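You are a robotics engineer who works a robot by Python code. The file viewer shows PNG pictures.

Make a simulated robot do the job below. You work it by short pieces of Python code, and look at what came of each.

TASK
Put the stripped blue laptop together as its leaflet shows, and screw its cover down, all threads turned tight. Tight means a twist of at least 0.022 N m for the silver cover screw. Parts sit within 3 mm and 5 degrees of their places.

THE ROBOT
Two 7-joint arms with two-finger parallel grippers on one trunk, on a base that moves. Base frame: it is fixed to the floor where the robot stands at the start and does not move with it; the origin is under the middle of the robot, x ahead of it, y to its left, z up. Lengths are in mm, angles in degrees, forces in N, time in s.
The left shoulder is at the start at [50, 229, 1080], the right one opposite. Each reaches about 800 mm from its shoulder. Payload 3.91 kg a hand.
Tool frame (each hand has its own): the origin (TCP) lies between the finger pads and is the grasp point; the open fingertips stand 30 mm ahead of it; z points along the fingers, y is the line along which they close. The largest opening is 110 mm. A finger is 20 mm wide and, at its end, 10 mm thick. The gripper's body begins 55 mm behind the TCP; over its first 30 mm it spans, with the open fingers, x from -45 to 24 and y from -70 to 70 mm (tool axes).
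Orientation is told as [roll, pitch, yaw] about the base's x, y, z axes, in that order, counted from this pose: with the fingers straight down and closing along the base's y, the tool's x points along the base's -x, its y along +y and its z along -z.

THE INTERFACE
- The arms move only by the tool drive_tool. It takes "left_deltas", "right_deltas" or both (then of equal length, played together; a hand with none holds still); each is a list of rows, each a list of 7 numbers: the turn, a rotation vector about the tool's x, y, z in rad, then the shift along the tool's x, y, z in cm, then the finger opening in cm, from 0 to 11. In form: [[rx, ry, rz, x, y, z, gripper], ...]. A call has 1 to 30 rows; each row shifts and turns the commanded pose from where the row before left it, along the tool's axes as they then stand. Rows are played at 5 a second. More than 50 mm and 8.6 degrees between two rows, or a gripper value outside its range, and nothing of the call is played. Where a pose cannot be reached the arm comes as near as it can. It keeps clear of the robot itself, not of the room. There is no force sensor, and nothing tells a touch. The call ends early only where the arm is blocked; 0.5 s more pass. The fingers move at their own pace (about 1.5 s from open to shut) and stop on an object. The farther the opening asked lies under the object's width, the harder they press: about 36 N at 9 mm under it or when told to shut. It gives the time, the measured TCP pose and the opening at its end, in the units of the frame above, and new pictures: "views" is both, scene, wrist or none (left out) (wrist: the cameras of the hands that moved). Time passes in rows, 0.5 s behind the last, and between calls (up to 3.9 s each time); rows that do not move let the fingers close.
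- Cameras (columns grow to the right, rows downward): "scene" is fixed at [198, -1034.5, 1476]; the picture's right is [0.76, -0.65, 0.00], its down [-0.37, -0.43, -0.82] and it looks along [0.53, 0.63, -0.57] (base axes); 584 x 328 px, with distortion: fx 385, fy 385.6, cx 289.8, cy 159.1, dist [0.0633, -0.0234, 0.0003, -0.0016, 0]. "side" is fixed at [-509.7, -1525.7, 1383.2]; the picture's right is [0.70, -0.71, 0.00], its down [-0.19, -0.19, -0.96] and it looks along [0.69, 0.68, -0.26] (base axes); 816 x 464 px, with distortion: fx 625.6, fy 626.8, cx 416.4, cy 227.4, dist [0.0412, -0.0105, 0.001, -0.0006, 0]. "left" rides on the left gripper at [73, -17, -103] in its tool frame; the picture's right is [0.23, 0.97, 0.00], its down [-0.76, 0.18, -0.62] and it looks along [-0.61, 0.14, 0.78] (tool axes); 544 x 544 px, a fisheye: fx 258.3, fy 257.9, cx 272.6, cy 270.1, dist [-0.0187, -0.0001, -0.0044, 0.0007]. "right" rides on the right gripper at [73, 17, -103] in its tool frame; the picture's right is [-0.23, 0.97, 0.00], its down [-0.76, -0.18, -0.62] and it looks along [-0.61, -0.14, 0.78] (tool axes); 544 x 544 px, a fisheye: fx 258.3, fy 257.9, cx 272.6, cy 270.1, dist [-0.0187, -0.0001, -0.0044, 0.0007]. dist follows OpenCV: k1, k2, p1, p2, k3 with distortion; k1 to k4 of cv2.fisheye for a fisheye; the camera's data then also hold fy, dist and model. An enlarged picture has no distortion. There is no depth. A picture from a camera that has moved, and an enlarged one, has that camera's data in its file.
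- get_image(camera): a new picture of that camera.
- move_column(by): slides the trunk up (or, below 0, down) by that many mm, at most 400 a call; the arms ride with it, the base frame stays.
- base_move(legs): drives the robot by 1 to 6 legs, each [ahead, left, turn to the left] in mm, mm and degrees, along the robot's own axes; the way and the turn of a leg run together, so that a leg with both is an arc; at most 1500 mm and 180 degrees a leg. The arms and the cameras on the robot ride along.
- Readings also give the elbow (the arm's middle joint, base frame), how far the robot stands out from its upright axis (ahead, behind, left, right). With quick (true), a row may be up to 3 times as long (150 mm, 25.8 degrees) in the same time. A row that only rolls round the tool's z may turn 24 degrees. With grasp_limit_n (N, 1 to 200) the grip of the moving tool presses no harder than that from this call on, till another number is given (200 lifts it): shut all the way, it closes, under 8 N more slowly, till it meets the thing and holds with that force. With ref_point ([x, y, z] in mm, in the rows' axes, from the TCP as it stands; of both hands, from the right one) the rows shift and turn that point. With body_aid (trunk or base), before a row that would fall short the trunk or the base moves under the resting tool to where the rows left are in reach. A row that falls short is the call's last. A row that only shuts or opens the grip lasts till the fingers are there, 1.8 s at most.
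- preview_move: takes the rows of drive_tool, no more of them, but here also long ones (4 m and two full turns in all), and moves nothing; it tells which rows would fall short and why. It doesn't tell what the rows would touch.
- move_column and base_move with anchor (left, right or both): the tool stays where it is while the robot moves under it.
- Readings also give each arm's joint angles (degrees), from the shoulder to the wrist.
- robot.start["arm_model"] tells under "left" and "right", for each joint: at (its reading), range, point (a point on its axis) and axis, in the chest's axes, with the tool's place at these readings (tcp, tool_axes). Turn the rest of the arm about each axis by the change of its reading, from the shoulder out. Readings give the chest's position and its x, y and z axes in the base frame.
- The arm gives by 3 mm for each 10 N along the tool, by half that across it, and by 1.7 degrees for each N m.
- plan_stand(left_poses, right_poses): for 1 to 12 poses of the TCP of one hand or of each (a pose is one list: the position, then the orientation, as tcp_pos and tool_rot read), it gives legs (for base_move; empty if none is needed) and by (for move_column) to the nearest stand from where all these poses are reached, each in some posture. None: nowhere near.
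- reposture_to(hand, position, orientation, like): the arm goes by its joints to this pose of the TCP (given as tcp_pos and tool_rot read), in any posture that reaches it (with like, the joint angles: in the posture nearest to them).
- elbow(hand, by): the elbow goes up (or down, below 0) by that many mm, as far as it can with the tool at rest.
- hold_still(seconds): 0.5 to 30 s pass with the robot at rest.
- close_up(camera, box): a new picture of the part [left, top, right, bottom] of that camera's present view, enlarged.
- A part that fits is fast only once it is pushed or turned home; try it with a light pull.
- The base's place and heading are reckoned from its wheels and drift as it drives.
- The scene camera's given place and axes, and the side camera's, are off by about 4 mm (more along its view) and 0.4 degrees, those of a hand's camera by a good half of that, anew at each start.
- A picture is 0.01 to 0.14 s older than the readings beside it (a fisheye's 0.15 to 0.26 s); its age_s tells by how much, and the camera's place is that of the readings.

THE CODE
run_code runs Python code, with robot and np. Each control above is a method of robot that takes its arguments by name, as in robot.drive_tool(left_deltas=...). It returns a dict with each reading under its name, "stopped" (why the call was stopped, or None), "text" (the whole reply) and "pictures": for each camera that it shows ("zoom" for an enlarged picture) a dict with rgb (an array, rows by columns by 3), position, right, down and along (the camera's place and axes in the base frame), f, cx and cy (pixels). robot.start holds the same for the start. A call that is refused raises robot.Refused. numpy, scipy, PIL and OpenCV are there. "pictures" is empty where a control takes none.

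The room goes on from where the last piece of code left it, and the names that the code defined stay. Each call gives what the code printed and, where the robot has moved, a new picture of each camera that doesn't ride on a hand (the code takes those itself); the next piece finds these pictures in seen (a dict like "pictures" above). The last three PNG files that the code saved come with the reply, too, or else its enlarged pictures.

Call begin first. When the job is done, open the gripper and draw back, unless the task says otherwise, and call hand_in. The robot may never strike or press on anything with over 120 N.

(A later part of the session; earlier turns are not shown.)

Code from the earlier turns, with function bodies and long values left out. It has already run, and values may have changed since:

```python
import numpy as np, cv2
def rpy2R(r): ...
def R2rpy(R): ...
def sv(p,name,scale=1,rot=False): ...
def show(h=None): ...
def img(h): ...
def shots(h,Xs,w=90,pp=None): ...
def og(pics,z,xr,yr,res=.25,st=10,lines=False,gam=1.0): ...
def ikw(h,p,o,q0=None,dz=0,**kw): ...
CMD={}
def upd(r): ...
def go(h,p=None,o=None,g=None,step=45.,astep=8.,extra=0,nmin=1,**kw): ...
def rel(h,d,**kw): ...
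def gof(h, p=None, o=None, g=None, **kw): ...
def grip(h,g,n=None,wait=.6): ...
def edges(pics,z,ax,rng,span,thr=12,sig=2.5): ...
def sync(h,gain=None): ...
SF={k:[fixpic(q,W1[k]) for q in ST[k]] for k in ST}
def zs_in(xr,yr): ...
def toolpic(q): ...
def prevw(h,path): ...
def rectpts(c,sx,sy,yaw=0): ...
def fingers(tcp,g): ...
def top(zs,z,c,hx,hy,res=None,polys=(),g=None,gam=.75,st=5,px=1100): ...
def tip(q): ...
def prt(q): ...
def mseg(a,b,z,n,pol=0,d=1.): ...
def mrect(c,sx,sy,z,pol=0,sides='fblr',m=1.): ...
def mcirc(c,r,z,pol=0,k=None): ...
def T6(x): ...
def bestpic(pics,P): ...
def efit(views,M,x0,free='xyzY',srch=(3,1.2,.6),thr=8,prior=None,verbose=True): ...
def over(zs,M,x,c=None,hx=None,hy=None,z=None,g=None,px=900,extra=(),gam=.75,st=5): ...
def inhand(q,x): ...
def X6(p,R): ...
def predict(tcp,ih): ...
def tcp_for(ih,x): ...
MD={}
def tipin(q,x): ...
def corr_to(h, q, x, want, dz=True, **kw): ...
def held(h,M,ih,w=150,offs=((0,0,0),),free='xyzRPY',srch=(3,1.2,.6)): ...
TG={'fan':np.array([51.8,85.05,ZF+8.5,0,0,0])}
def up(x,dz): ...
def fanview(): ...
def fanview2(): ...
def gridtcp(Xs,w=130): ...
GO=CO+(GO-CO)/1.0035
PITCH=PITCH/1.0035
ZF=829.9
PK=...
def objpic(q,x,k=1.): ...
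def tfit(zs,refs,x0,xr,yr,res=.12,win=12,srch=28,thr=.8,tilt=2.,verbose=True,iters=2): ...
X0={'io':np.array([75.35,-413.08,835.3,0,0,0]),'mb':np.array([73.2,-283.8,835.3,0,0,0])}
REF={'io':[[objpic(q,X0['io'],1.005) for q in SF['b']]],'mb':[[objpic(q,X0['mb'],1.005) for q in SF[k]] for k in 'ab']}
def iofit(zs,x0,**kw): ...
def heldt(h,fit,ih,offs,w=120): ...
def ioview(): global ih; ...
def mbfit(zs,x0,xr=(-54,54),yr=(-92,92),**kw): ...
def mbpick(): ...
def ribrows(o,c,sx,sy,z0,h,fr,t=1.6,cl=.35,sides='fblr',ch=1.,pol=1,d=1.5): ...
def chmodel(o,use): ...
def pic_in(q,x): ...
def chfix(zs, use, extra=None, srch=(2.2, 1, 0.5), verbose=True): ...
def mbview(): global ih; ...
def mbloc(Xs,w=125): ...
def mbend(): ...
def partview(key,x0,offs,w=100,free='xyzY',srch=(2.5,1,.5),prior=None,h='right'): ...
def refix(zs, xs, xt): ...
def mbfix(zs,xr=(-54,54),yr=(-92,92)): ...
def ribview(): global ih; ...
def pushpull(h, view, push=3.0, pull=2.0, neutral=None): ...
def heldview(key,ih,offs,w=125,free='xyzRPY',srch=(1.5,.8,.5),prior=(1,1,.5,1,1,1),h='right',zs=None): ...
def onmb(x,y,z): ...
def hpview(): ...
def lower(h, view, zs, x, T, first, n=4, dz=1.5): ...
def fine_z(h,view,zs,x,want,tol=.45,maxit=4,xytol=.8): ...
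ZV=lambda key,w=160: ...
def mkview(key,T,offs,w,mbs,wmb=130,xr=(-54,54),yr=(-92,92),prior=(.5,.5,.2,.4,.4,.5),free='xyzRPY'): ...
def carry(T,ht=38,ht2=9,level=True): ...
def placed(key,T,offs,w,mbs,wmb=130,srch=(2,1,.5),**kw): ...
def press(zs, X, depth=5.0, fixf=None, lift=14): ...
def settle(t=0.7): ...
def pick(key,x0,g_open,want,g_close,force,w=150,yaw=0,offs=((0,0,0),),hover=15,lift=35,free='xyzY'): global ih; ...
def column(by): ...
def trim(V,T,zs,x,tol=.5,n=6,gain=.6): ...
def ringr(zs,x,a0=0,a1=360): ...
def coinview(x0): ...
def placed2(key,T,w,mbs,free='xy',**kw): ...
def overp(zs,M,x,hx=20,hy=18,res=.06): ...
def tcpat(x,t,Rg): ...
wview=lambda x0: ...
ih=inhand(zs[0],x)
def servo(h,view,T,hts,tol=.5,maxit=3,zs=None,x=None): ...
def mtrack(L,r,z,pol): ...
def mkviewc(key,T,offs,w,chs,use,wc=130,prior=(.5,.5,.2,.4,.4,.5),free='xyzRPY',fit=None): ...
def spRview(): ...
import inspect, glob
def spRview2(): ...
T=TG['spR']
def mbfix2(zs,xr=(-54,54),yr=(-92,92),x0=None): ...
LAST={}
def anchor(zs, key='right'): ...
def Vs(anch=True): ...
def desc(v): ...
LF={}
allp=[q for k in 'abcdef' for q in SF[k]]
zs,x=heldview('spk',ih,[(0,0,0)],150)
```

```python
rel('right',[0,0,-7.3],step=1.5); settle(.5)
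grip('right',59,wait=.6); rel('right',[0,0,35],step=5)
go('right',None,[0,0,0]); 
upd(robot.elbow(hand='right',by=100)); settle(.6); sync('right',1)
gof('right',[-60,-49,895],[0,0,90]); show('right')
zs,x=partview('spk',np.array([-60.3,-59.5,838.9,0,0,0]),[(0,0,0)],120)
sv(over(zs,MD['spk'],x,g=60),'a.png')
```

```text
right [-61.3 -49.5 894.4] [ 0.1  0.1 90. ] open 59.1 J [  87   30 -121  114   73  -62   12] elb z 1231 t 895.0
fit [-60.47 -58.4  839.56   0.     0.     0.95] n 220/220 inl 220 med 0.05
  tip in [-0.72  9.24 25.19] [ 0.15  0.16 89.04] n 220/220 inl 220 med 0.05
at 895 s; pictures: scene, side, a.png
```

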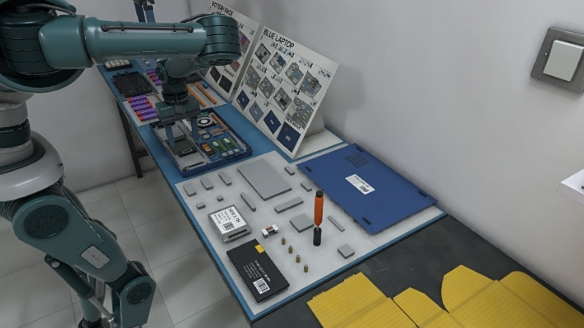

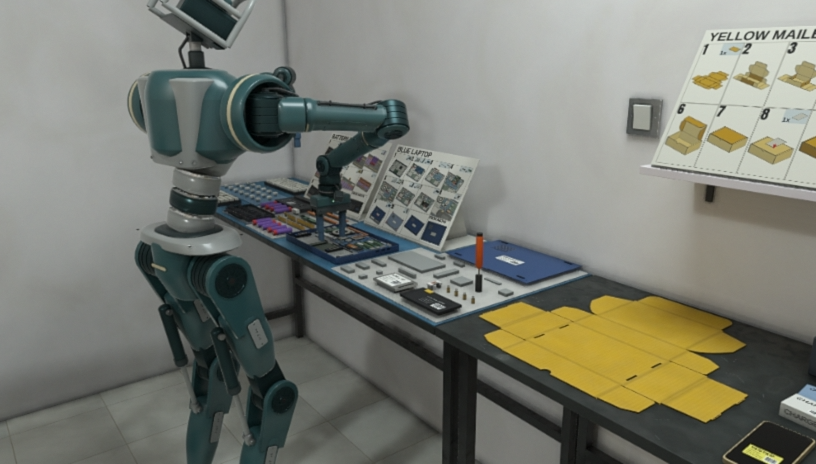

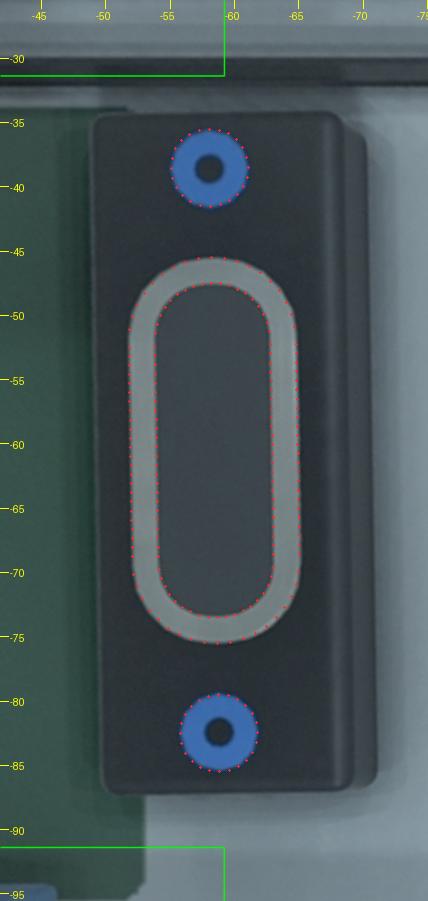

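```python
view=lambda x:partview('spk',x,[(0,0,0)],120)
go('right',None,[0,0,90.9]); 
want=np.array([0,10.5,-4.2])
corr_to('right',zs[0],x,[0,10.5,4],step=4); zs,x=view(x)
zs,x=fine_z('right',view,zs,x,want)
print('grip',grip('right',40,15,wait=1.2)); zs,x=view(x); ih=inhand(zs[0],x)
rel('right',[0,0,10],step=2); rel('right',[0,0,15],step=10); settle(.6)
zs,x=heldview('spk',ih,[(0,0,0)],120); ih=inhand(zs[0],x)
carry(T,25,15)
zs,x=Vs(False)
sv(over(zs,MD['spk'],x,c=(-50,-125),hx=65,hy=45,z=835,g=53.8,px=900),'a.png')
```

```text
shift [  0.7    1.27 -21.19]
fit [-60.32 -57.99 839.79   0.     0.     0.93] n 220/220 inl 220 med 0.05
  tip in [-0.17 10.23  4.07] [ 0.19  0.15 90.24] n 220/220 inl 220 med 0.05
shift [ 0.16  0.28 -8.27]
fit [-60.77 -58.42 839.38   0.     0.     0.94] n 220/220 inl 220 med 0.05
  tip in [-0.16 10.03 -3.56] [ 0.18  0.18 90.26] n 220/220 inl 220 med 0.05
shift [ 0.16  0.48 -0.64]
fit [-58.57 -57.61 839.23   0.     0.     0.99] n 220/220 inl 220 med 0.04
  tip in [-0.02 11.23 -4.15] [ 0.15  0.06 90.22] n 220/220 inl 220 med 0.04
grip 53.5
fit [-58.35 -57.55 839.05   0.     0.     0.98] n 220/220 inl 220 med 0.05
  tip in [-0.12 11.18 -3.98] [ 0.15  0.06 90.22] n 220/220 inl 220 med 0.05
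held [-60.28 -58.5  865.65   0.31   0.25   1.05] tip in [-0.11 11.1  -3.97] [-0.06  0.47 90.13] n 220/220 inl 220 med 0.05
right [ -60.  -130.5  878.2] [ 0.1  0.  90.2] open 53.5 J [  88   45 -126  120   68  -59    5] elb z 1228 t 910.4
cmd 879.9 raw 879.2 err [ 0.81 -0.49 14.56  0.41  0.22 -0.02] tip in [-0.09 11.08 -3.95]
at 910 s; pictures: scene, side, a.png
```

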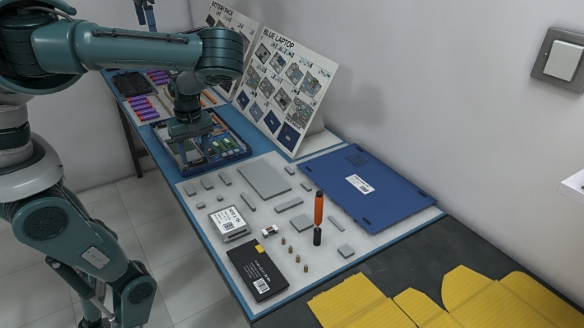

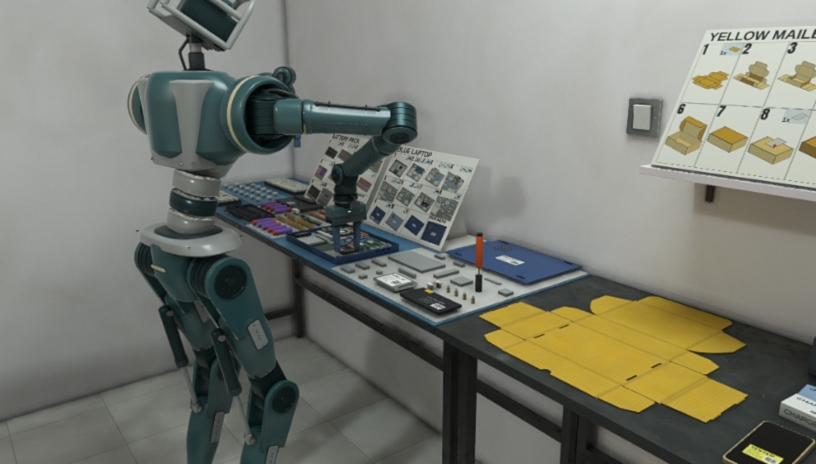

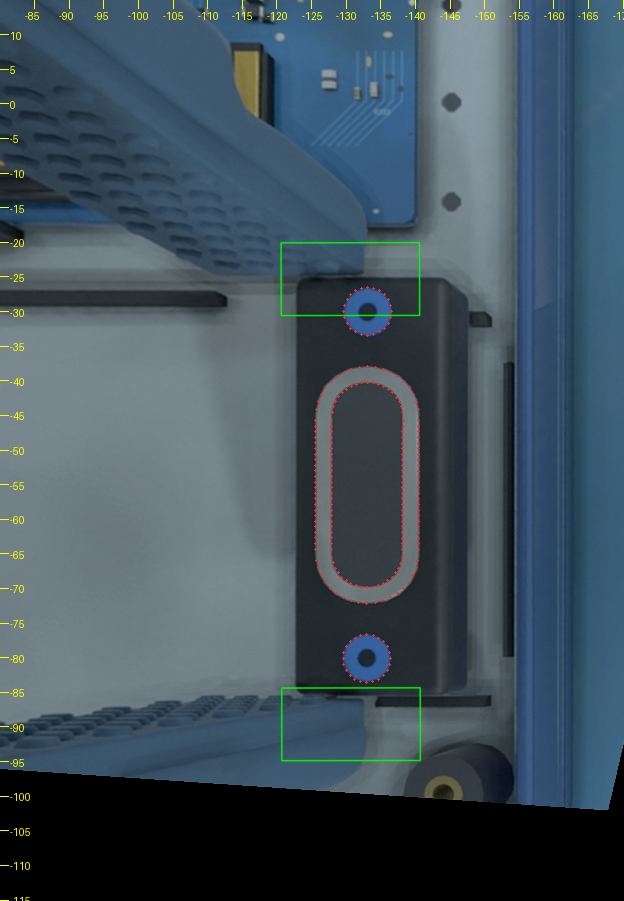

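```python
T=TG['spR']+np.array([-.15,.3,0,0,0,-.2])
Vf=lambda:Vs(False)
zs,x=servo('right',Vf,T,[4.5],tol=.5,maxit=3,zs=zs,x=x)
zs,x=trim(Vf,T,zs,x,tol=.5,n=3,gain=.55)
def seat(V,zs,x,T,push=5.,pulls=(1,1)):
    e=x-T; nz=CMD['right'][0][2]-e[2]
    go('right',np.r_[CMD['right'][0][:2]-.4*e[:2],nz-.8],step=1); settle(.6); LAST['right']=LAST['right']-[0,0,e[2]]; zs,x=V()
    if (x-T)[2]>1.0: print('NOT IN'); return zs,x,nz
    go('right',np.r_[CMD['right'][0][:2],nz-push],step=1); settle(.8); zs,x=V()
    go('right',np.r_[CMD['right'][0][:2],nz],step=1.5); settle(.6); zs,x=V()
    for p_ in pulls:
        rel('right',[0,0,p_]); settle(.6); zs,x=V()
    go('right',np.r_[CMD['right'][0][:2],nz-.8],step=1.5); settle(.5)
    return zs,x,nz
zs,x,nz=seat(Vs,zs,x,T)
sv(zs[0],'a.png',1.3,True)
```

```text
cmd 869.9 raw 869.2 err [0.44 0.65 4.3  0.5  0.15 0.28] tip in [-0.09 11.08 -3.96]
cmd 870.0 raw 869.2 err [0.44 0.63 4.35 0.52 0.16 0.23] tip in [-0.09 11.08 -3.96]
cmd 870.1 raw 869.2 err [0.44 0.78 4.18 0.5  0.11 0.2 ] tip in [-0.09 11.08 -3.96]
cmd 870.1 raw 870.0 err [-0.28 -0.33  4.58  0.43  0.2   0.23] tip in [-0.09 11.08 -3.96]
cmd 864.7 raw 866.0 err [-0.04 -0.61  0.49  0.27  0.13  0.18] tip in [-0.1  11.07 -3.95]
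cmd 860.5 raw 865.8 err [-0.01 -0.4   0.21  0.31  0.05  0.1 ] tip in [-0.14 11.   -4.05]
cmd 865.5 raw 865.8 err [ 0.01 -0.45  0.15  0.49  0.05  0.14] tip in [-0.15 10.99 -4.05]
cmd 866.5 raw 865.6 err [ 0.03 -0.61  0.18  0.51  0.07  0.23] tip in [-0.14 10.99 -4.05]
cmd 867.5 raw 865.7 err [-0.17 -0.77  0.57  0.49  0.12  0.21] tip in [-0.15 10.98 -4.05]
at 924 s; pictures: scene, side, a.png
```

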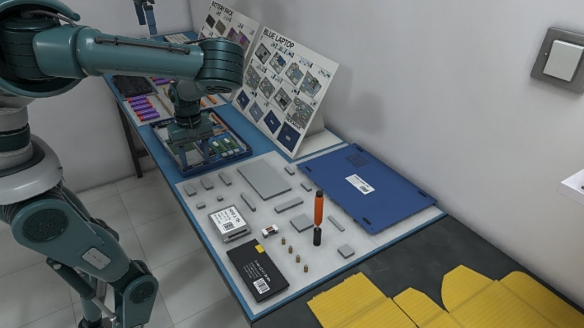

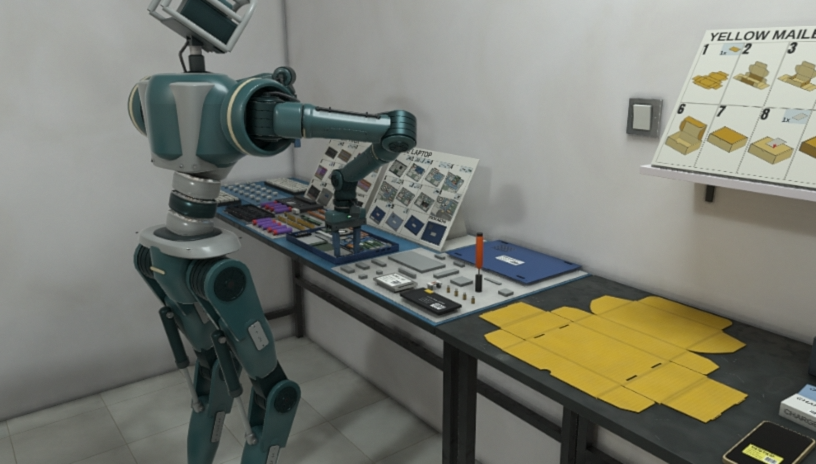

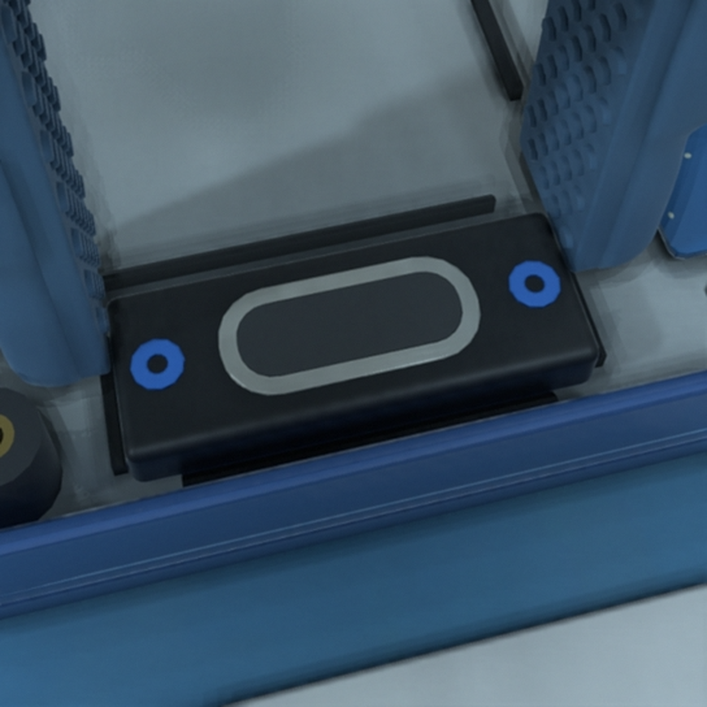

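```python
zs,x=Vs()
grip('right',58,wait=.6); 
zs2=mbfix2(anchor(shots('right',[TG['spR'][:3],[-5,-120,833],[30,-115,833]],130)),(-54,40),(-92,-30))
x2=efit(zs2[:1],MD['spk'],TG['spR'],'xyzRPY',(1.2,.6),verbose=False); print(np.round(x2-TG['spR'],2))
rel('right',[0,0,12],step=3); rel('right',[0,0,30],step=15)
go('right',[-70,-250,920],[0,0,45]); gof('right',[-80,-397,900],[0,0,0],110); show('right')
zs=shots('right',[[-79.6,-372,840],[-79.6,-422,840]],130)
sv(top(zs,840,(-79.6,-397.4),50,70,g=110),'a.png')
sv(top(SF['e'],841,(-79.6,-397.4),50,70),'b.png')
```

```text
cmd 864.7 raw 866.1 err [-0.   -0.56  0.14  0.38 -0.03  0.19] tip in [-0.16 10.98 -4.05]
[-0.26 -0.44  0.56  0.17  0.12  0.07]
right [ -80.2 -397.1  899.8] [0.3 0.2 0.3] open 109.7 J [  85  101 -118  122   72  -62   38] elb z 1238 t 933.0
at 933 s; pictures: scene, side, a.png, b.png
```

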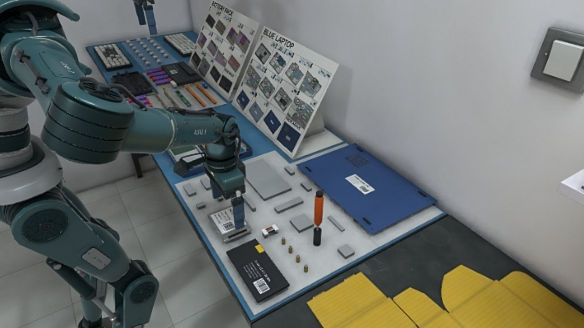

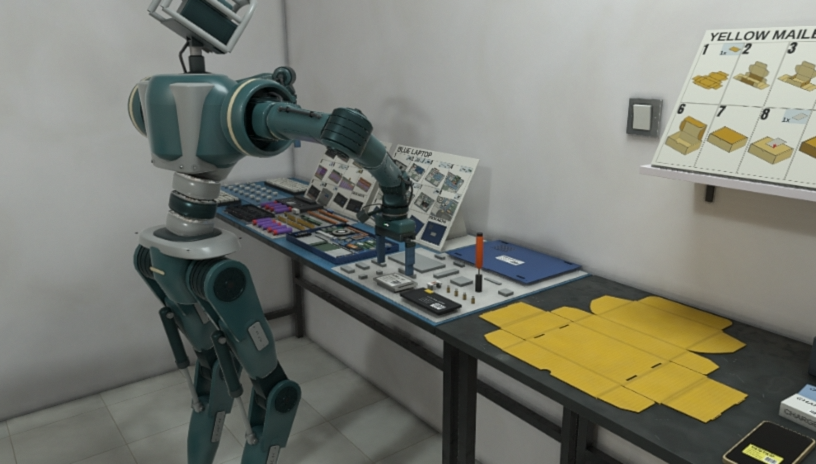

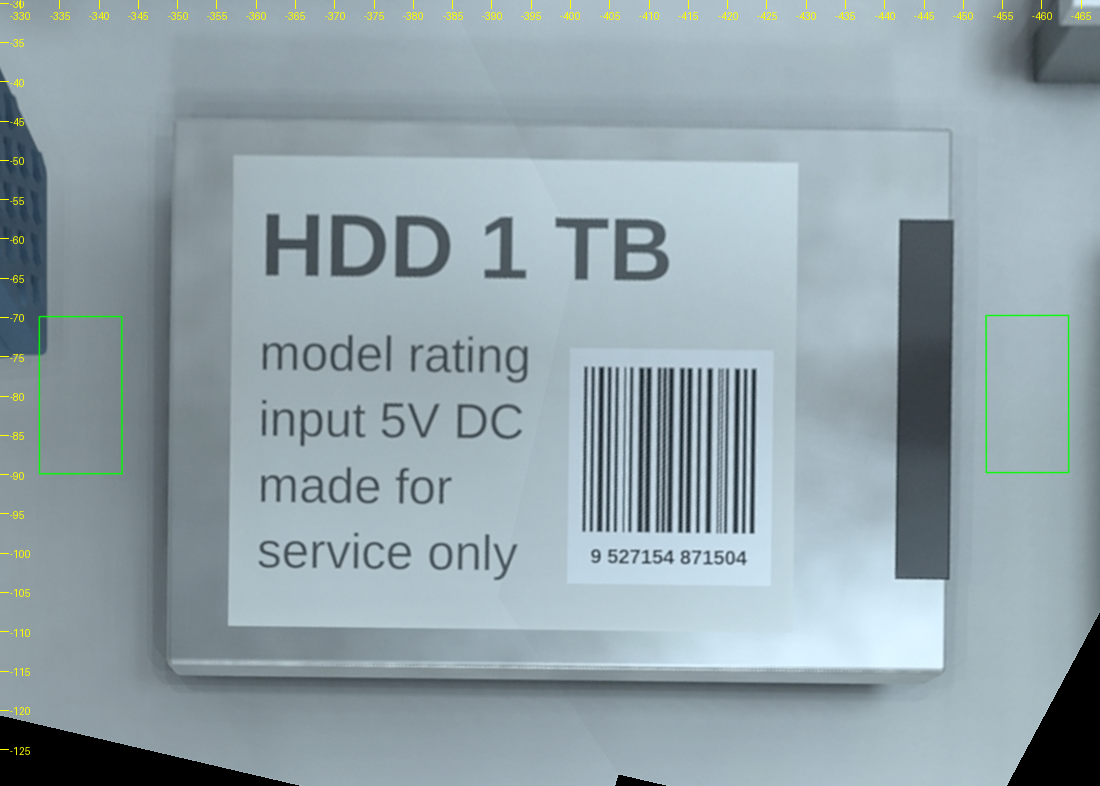

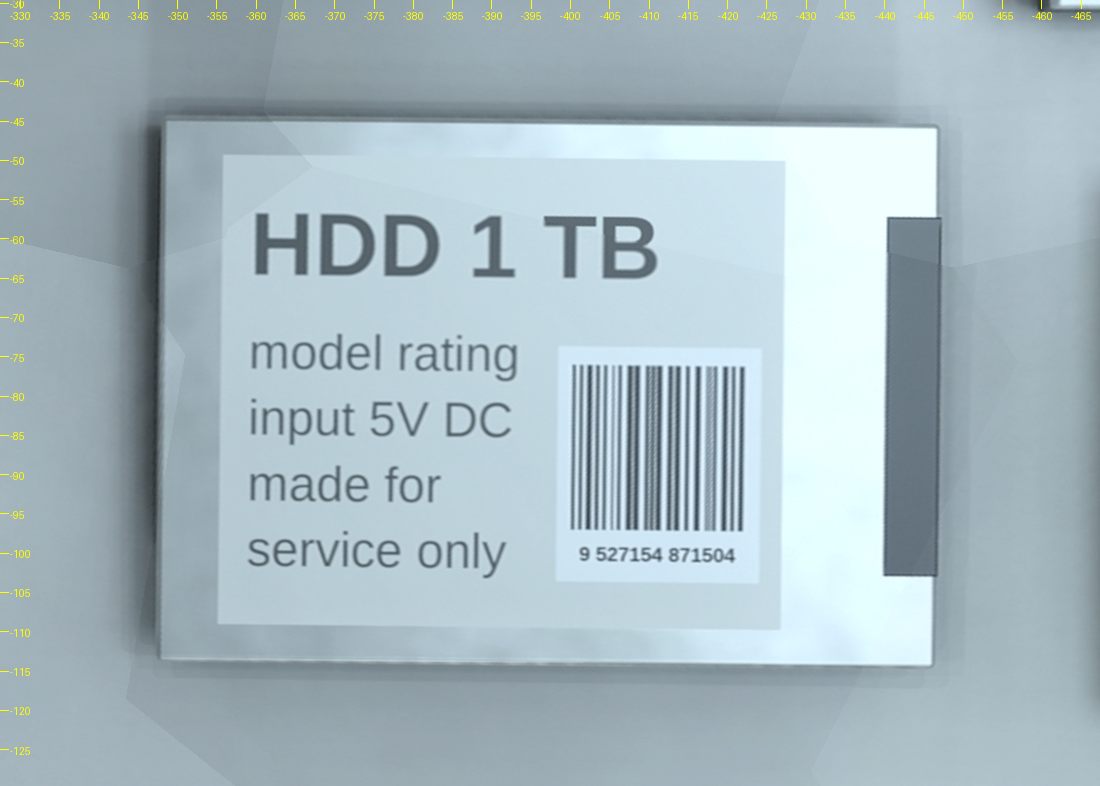

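```python
Mo=mrect((0,0),69/1.005,99/1.005,0,0,'fbl',3)
Mc=np.vstack([mrect((0,-46.5/1.005),45.5/1.005,7/1.005,0,0,'fblr',.7)])
xh=efit(SF['e'],np.vstack([mrect((0,0),68.6,98.4,0,-1,'bl',3),Mc]),[-79.6,-397.4,841,0,0,-.45],'xyY',(1.5,.8,.5))
ref=[objpic(q,xh,1.005) for q in SF['e']]
sv(top(ref,0,(0,0),42,58,st=5),'a.png')
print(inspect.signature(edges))
for ax,rng,span in [(0,(-38,38),(20,40)),(0,(-38,38),(-38,-32)),(0,(-38,38),(-48,-45)),(1,(-55,55),(25,28)),(1,(-55,55),(-10,10))]:
    print(ax,span,edges(ref,0,ax,rng,span,12))
```

```text
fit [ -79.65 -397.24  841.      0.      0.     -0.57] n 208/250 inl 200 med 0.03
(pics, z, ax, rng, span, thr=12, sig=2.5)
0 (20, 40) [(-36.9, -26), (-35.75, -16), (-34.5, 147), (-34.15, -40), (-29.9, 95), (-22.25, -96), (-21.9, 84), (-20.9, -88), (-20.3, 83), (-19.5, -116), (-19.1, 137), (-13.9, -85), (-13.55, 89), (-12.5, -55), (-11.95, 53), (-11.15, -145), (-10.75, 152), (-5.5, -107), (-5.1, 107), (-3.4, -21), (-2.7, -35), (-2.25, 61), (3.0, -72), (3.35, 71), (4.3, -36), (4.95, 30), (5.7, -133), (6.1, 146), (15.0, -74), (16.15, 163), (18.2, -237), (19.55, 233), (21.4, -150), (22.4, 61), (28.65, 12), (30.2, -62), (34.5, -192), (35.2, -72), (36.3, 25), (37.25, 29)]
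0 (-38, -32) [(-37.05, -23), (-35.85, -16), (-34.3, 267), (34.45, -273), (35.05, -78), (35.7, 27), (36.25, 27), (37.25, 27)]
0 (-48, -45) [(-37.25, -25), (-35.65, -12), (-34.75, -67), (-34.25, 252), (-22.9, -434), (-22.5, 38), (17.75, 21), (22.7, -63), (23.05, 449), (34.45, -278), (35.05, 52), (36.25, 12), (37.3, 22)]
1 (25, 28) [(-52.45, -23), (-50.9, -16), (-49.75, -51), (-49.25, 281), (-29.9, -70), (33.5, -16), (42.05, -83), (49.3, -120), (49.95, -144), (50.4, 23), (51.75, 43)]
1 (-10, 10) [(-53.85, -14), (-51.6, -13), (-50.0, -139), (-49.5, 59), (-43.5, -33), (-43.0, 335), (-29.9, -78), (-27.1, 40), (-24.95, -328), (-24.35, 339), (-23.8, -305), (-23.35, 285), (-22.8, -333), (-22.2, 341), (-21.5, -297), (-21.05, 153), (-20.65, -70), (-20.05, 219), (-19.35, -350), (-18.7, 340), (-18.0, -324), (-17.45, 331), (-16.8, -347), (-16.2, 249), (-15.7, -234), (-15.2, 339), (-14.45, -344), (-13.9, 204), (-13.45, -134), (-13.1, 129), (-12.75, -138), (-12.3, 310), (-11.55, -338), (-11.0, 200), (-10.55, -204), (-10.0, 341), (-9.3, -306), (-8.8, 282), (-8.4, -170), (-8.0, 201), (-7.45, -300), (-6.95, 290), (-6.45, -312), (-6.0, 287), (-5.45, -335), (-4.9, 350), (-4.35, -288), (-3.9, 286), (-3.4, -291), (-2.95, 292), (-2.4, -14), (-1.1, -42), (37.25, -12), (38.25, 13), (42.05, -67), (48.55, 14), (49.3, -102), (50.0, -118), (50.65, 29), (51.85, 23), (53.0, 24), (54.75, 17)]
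at 933 s; pictures: a.png
```

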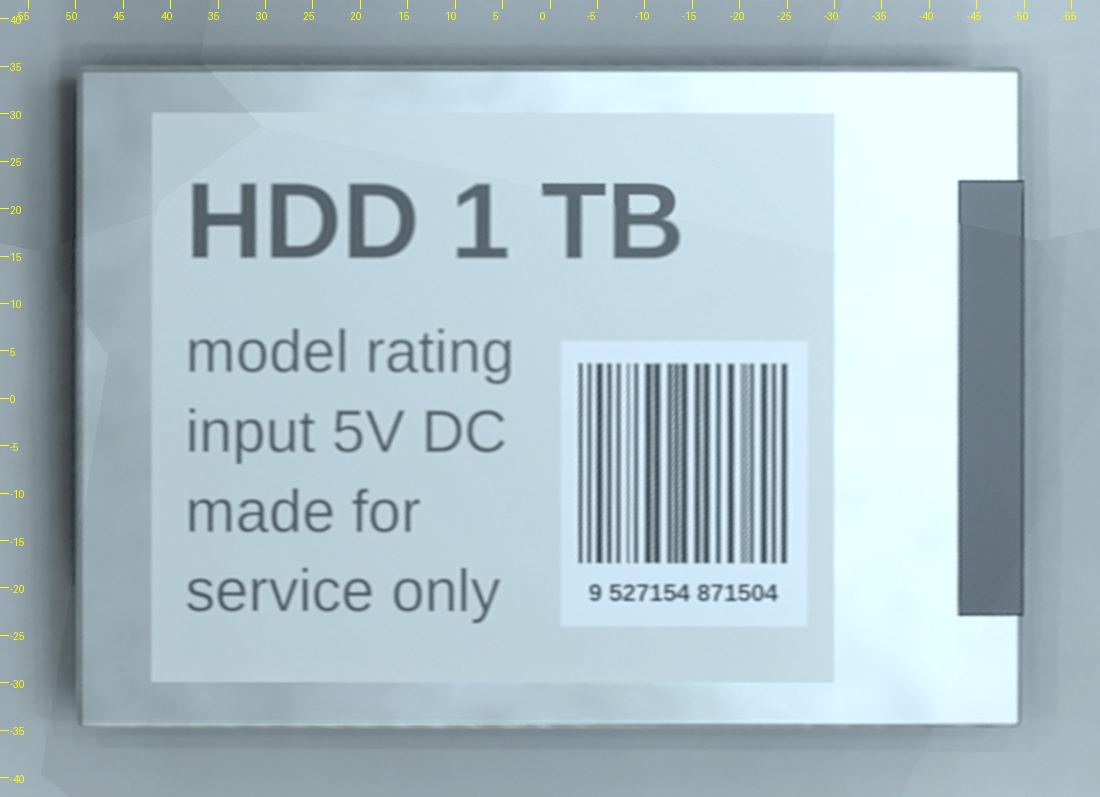

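```python
REF['hdd']=ref; X0['hdd']=np.array([-80,-398.7,840,0,0,-.57])
go('right',[-75,-300,915]); go('right',[-64,75.4,915]); gof('right',[-64,75.4,875],g=102,step=10); show('right')
pp=img('right'); sv(pp,'b.png',1.5,True)
zs=shots('right',[[-64,35,830],[-64,115,830],[-10,20,833],[-10,120,833],[-95,20,830],[-95,135,830]],130,pp)
zs=chfix(zs,['hdd:fbl','pad:lfb','spL:r','bat:fb'])
x=efit(zs,MD['spk'],TG['spL'],'xyzY',(1.5,.8,.5)); prt(zs[0])
sv(over(zs,chmodel(zs[0]['position'],['hdd:fbl','pad:lfb','bat:fbl']),np.zeros(6),c=(-50,75),hx=65,hy=95,z=830,g=102,px=1300),'a.png')
```

```text
right [-64.1  75.7 874.8] [ 0.1 -0.1  0.1] open 101.9 J [  74   12 -106   94   72  -73  101] elb z 1159 t 940.8
chfix [ 0.14 -0.45 -1.16] [ 0.01 -0.    0.04] n 570/879 inl 546 med 0.04
fit [-58.66 142.01 839.63   0.     0.    -0.14] n 112/220 inl 99 med 0.05
tcp [-62.91  75.8  875.11] [ 0.14 -0.09  0.11] tip [-62.86  75.87 845.11]
at 941 s; pictures: scene, side, b.png, a.png
```

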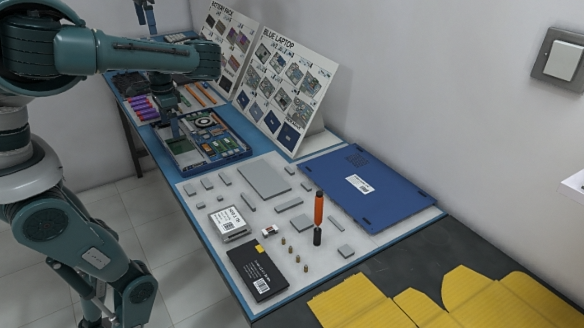

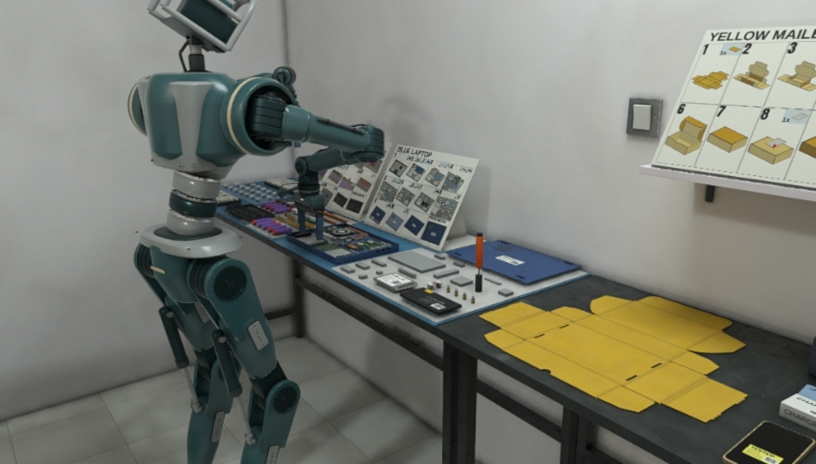

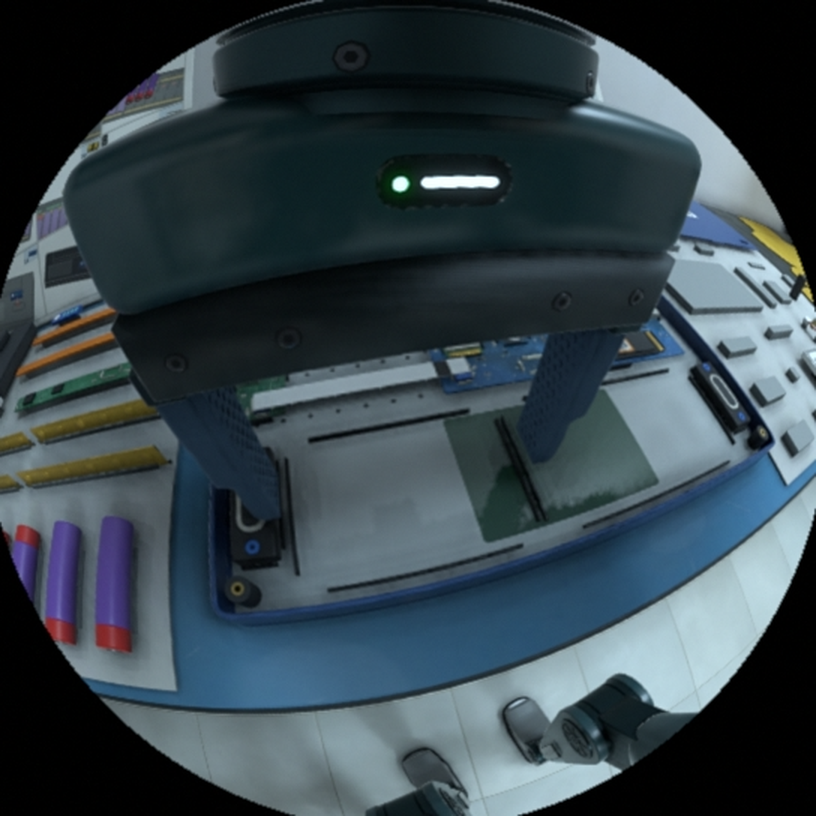

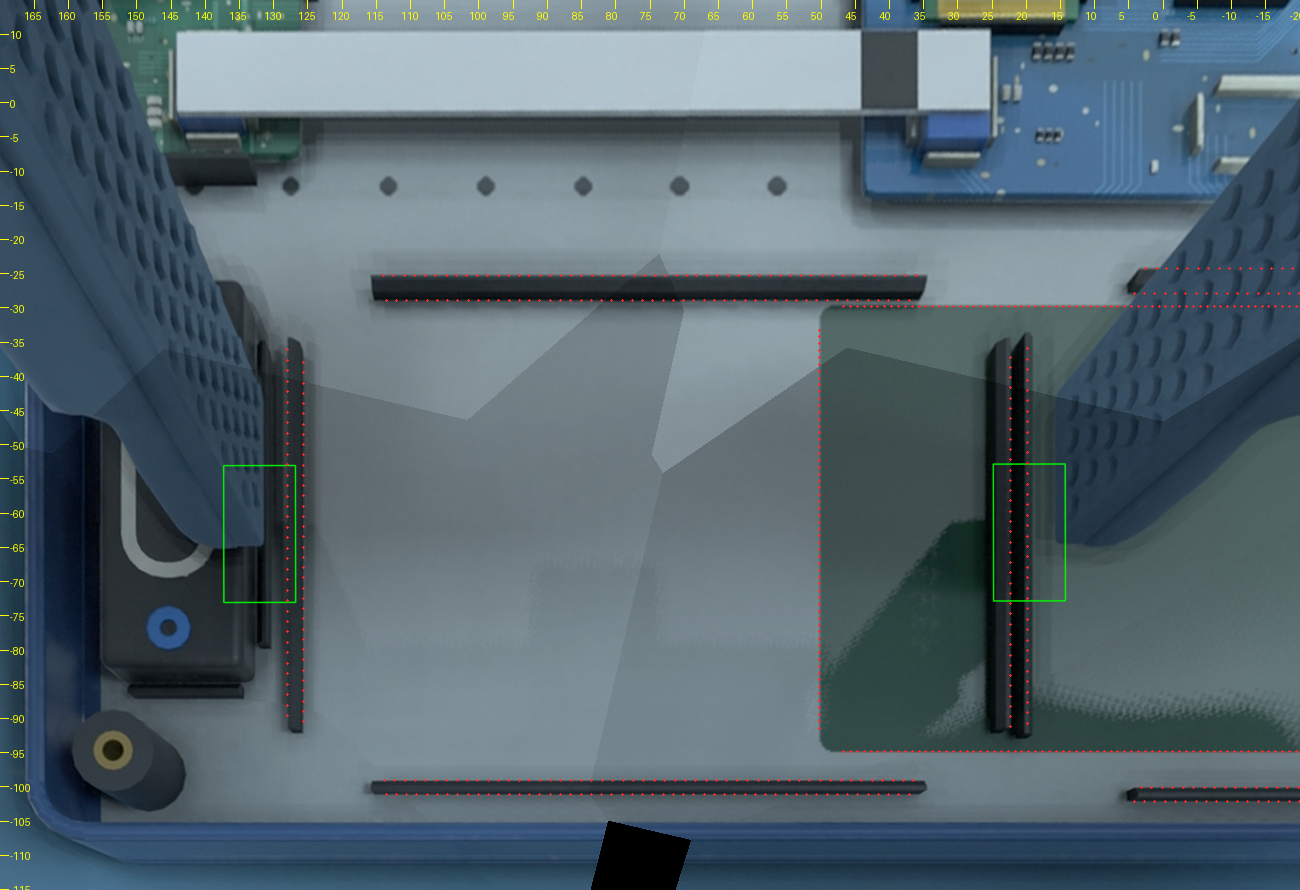

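```python
DOTS=np.array([[-12.1,y] for y in (56.3,70.5,84.7,98.8,113,127.2)])
DOTS=np.round((DOTS-GO[:2])/PITCH)*PITCH+GO[:2]; print(DOTS)
for d in DOTS[:2]:
    xx=efit(zs,mcirc((0,0),1.35,0,1),[*d,ZF,0,0,0],'xy',(1,.5))
def tview(key,x0,offs,w,xr,yr,tilt=.3,quiet=False):
    pp=img('right'); p,R=T6(x0); zs=shots('right',[p+R@np.array(o,float) for o in offs],w,pp)
    x=tfit(zs,REF[key],x0,xr,yr,tilt=tilt,verbose=not quiet)
    print('  tip in',np.round(tipin(zs[0],x),2),np.round(R2rpy(T6(x)[1].T@zs[0]['tcp'][1]),2)); return zs,x
HO_=[(0,22,0),(0,-22,0)]
view=lambda x:tview('hdd',x,HO_,135,(-28,28),(-28,40))
go('right',[-64,75.4,915],g=110); go('right',[-75,-300,915]); gof('right',[-80,-398.7,885],[0,0,-.6],step=25); show('right')
zs,x=view(X0['hdd'])
corr_to('right',zs[0],x,[0,0,4],step=4); zs,x=view(x)
sv(top(zs,x[2],x,45,70,g=110),'a.png')
```

```text
[[-12.045  56.574]
 [-12.045  70.807]
 [-12.045  85.04 ]
 [-12.045  99.272]
 [-12.045 113.505]
 [-12.045 127.738]]
fit [-12.06  56.46 829.9    0.     0.     0.  ] n 16/16 inl 16 med 0.02
fit [-12.07  70.7  829.9    0.     0.     0.  ] n 16/16 inl 16 med 0.04
right [ -78.4 -399.8  884.8] [ 0.2 -0.1 -0.8] open 109.6 J [  76   99 -113  120   72  -57   40] elb z 1244 t 948.7
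tfit [ -79.29 -398.76  840.56    0.06    0.07   -0.62] n 288 inl 288 med 0.01
  tip in [ 0.73 -1.45 16.12] [ 0.06 -0.08 -0.24]
shift [ -0.73   1.47 -12.12]
tfit [ -79.02 -397.85  840.15    0.07    0.13   -0.53] n 289 inl 288 med 0.02
  tip in [0.11 0.66 2.71] [ 0.03 -0.12 -0.25]
at 951 s; pictures: scene, side, a.png
```

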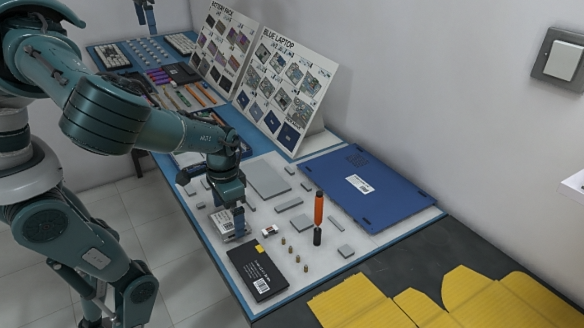

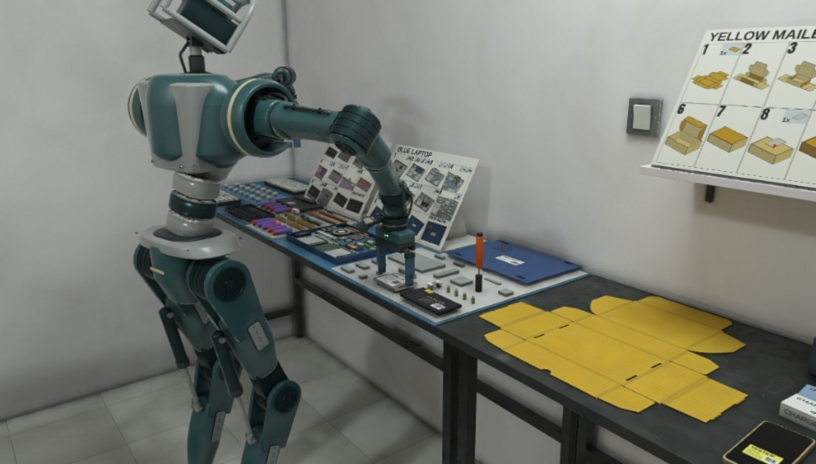

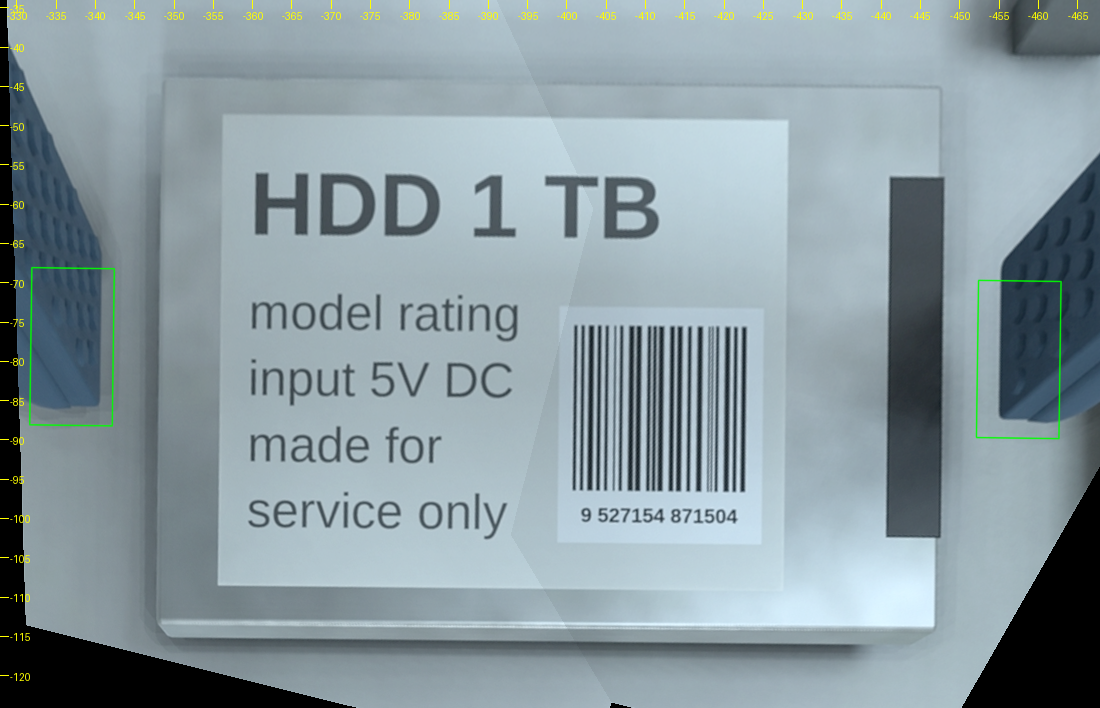

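```python
zs,x=fine_z('right',view,zs,x,np.array([0,0,-3.1]))
print('grip',grip('right',88,20,wait=1.2)); zs,x=view(x); ih=inhand(zs[0],x)
rel('right',[0,0,6],step=1.5); settle(.8)
def theld(key,offs,w,xr,yr,tilt=1.5):
    pp=img('right'); return tview(key,predict(pp['tcp'],ih),offs,w,xr,yr,tilt)
zs,x=theld('hdd',HO_,135,(-28,28),(-28,40)); ih=inhand(zs[0],x)
sv(top(zs,x[2],x,45,70,g=100),'a.png')
```

```text
shift [-0.12 -0.65 -5.81]
tfit [ -79.27 -397.8   839.69   -0.07    0.05   -0.53] n 286 inl 286 med 0.02
  tip in [ 0.09  0.82 -2.47] [ 0.18 -0.02 -0.24]
shift [-0.1  -0.82 -0.63]
tfit [ -78.98 -397.45  840.26    0.11    0.07   -0.62] n 289 inl 289 med 0.02
  tip in [-0.44 -0.09 -3.47] [ 0.1  -0.11 -0.25]
grip 99.5
tfit [ -79.01 -397.76  840.26    0.11    0.01   -0.69] n 287 inl 287 med 0.01
  tip in [-0.41  0.23 -3.47] [ 0.12 -0.06 -0.18]
tfit [ -80.21 -398.8   846.2     0.2     0.07   -0.51] n 289 inl 289 med 0.02
  tip in [-0.38  0.21 -3.56] [ 0.02 -0.07 -0.19]
at 957 s; pictures: scene, side, a.png
```

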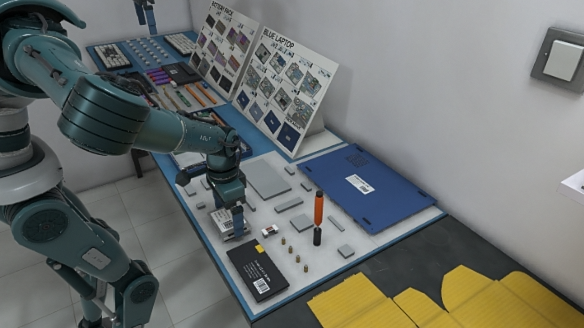

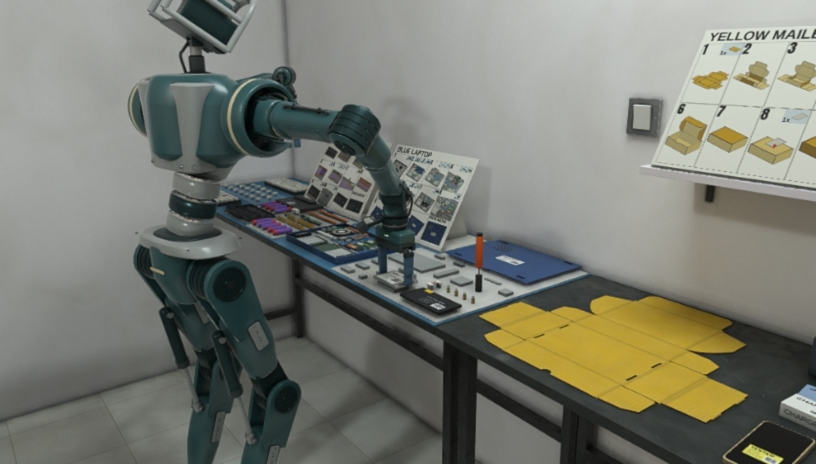

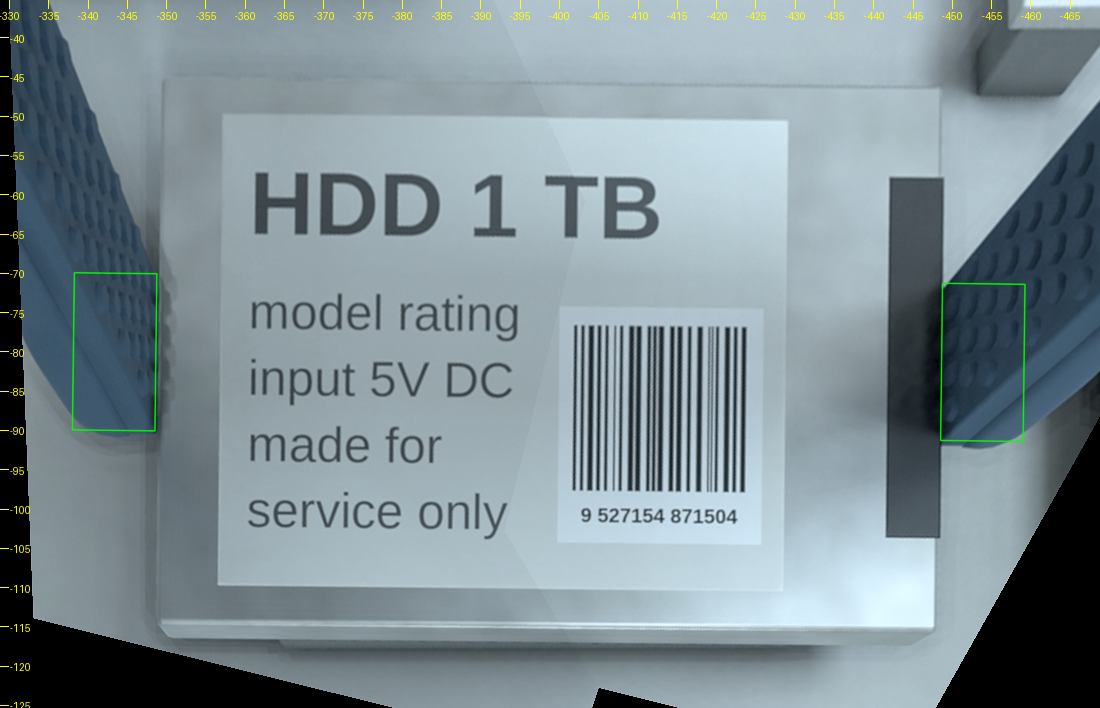

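```python
TG['hdd']=np.array([-64.1,75.4,836.9,0,0,0]); T=TG['hdd']
rel('right',[0,0,24],step=6); settle(.5)
p,R=tcp_for(ih,up(T,33)); go('right',p,rpy2R([0,0,R2rpy(R)[2]]),step=20)
gof('right',p-[0,0,21],step=5); show('right')
MDOT=np.vstack([mcirc(d,1.35,ZF,1) for d in DOTS[:5]]*2)
def Vh(held=True,x0=None):
    pp=img('right'); x0=predict(pp['tcp'],ih) if held else T.copy(); p,R=T6(x0)
    zs=shots('right',[p+R@np.array(o,float) for o in HO_]+[[-14,85,830],[-98,10,830],[-98,120,830]],135,pp)
    zs=chfix(zs,['hdd:f','bat:f'],extra=np.vstack([MDOT,mseg((-94.8,-40),(-94.8,15),ZF,(-1,0),1)]),srch=(2,1,.5))
    x=tfit(zs[:2],REF['hdd'],predict(zs[0]['tcp'],ih) if held else T,(-28,28),(-28,40),tilt=1.5,verbose=False)
    print('  err',np.round(x-T,2),'tip',np.round(tip(zs[0]),2)); return zs,x
zs,x=Vh()
sv(over(zs,np.vstack([MDOT,chmodel(zs[0]['position'],['hdd:fbl','pad:f','bat:fbl'])]),np.zeros(6),c=(-50,75),hx=65,hy=95,z=830,px=1300),'a.png')
```

```text
right [-65.   75.5 874.9] [ 0.1  0.  -0.3] open 99.5 J [  71   12 -101   94   69  -77  100] elb z 1138 t 967.3
chfix [1.64 0.23 0.38] [-0.   -0.   -0.07] n 421/469 inl 401 med 0.05
  err [ 1.35  1.04 11.35  0.09  0.13 -0.19] tip [-63.13  76.65 844.7 ]
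at 967 s; pictures: scene, side, a.png
```

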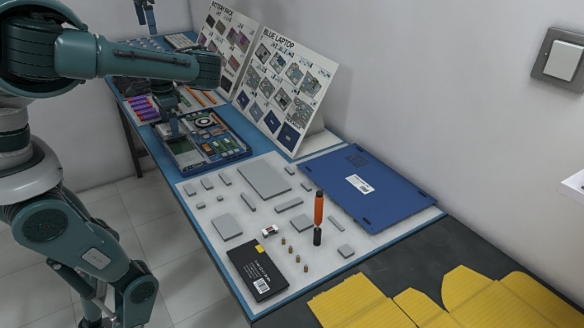

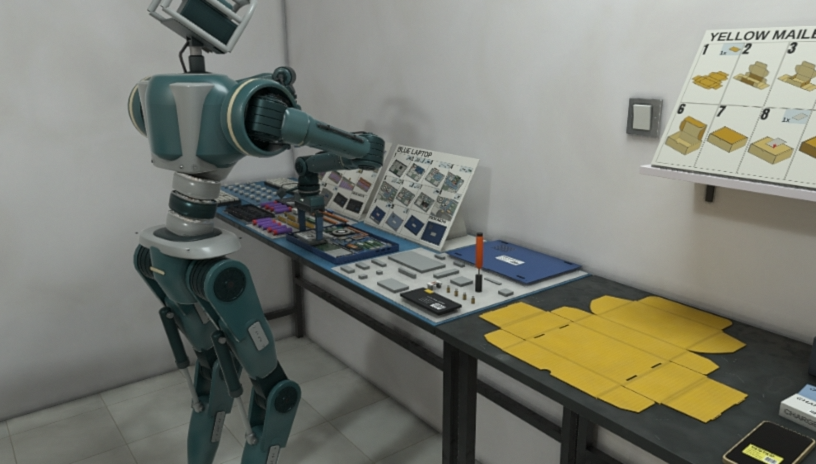

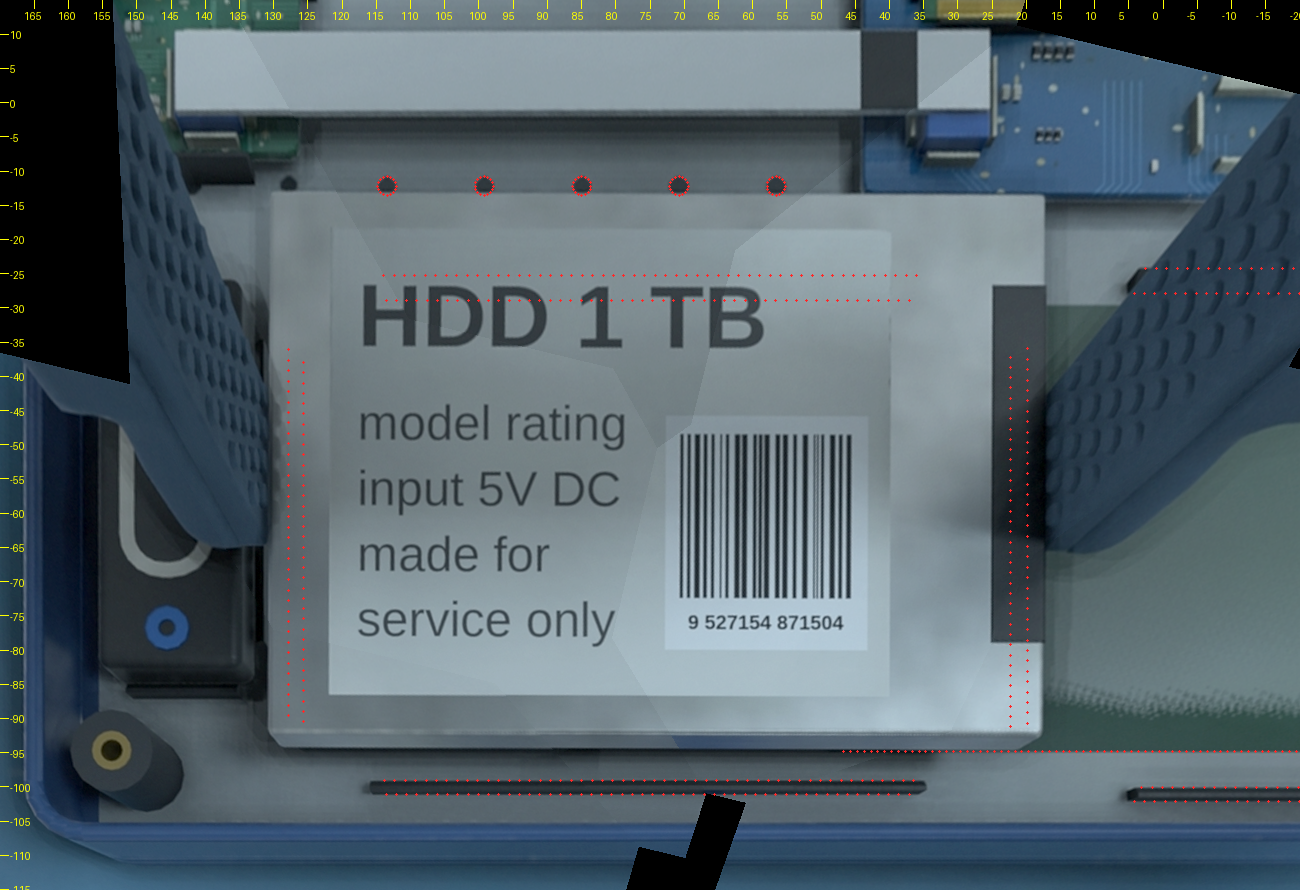

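```python
zs,x=servo('right',Vh,T,[5.8],tol=.45,maxit=3,zs=zs,x=x)
zs,x=trim(Vh,T,zs,x,tol=.45,n=5,gain=.55)
sv(over(zs,np.vstack([MDOT,chmodel(zs[0]['position'],['hdd:f','bat:f'])]),np.zeros(6),c=(-50,75),hx=65,hy=95,z=830,px=1100),'a.png')
```

```text
chfix [1.14 0.4  0.53] [-0.   -0.    0.04] n 421/469 inl 421 med 0.05
  err [ 0.16  0.67  6.06  0.12  0.16 -0.19] tip [-64.32  76.28 839.41]
chfix [-0.52  0.67 -0.8 ] [-0.    0.01 -0.05] n 423/469 inl 423 med 0.04
  err [-0.44 -0.14  5.74  0.12  0.08 -0.18] tip [-64.92  75.48 839.09]
at 970 s; pictures: scene, side, a.png
```

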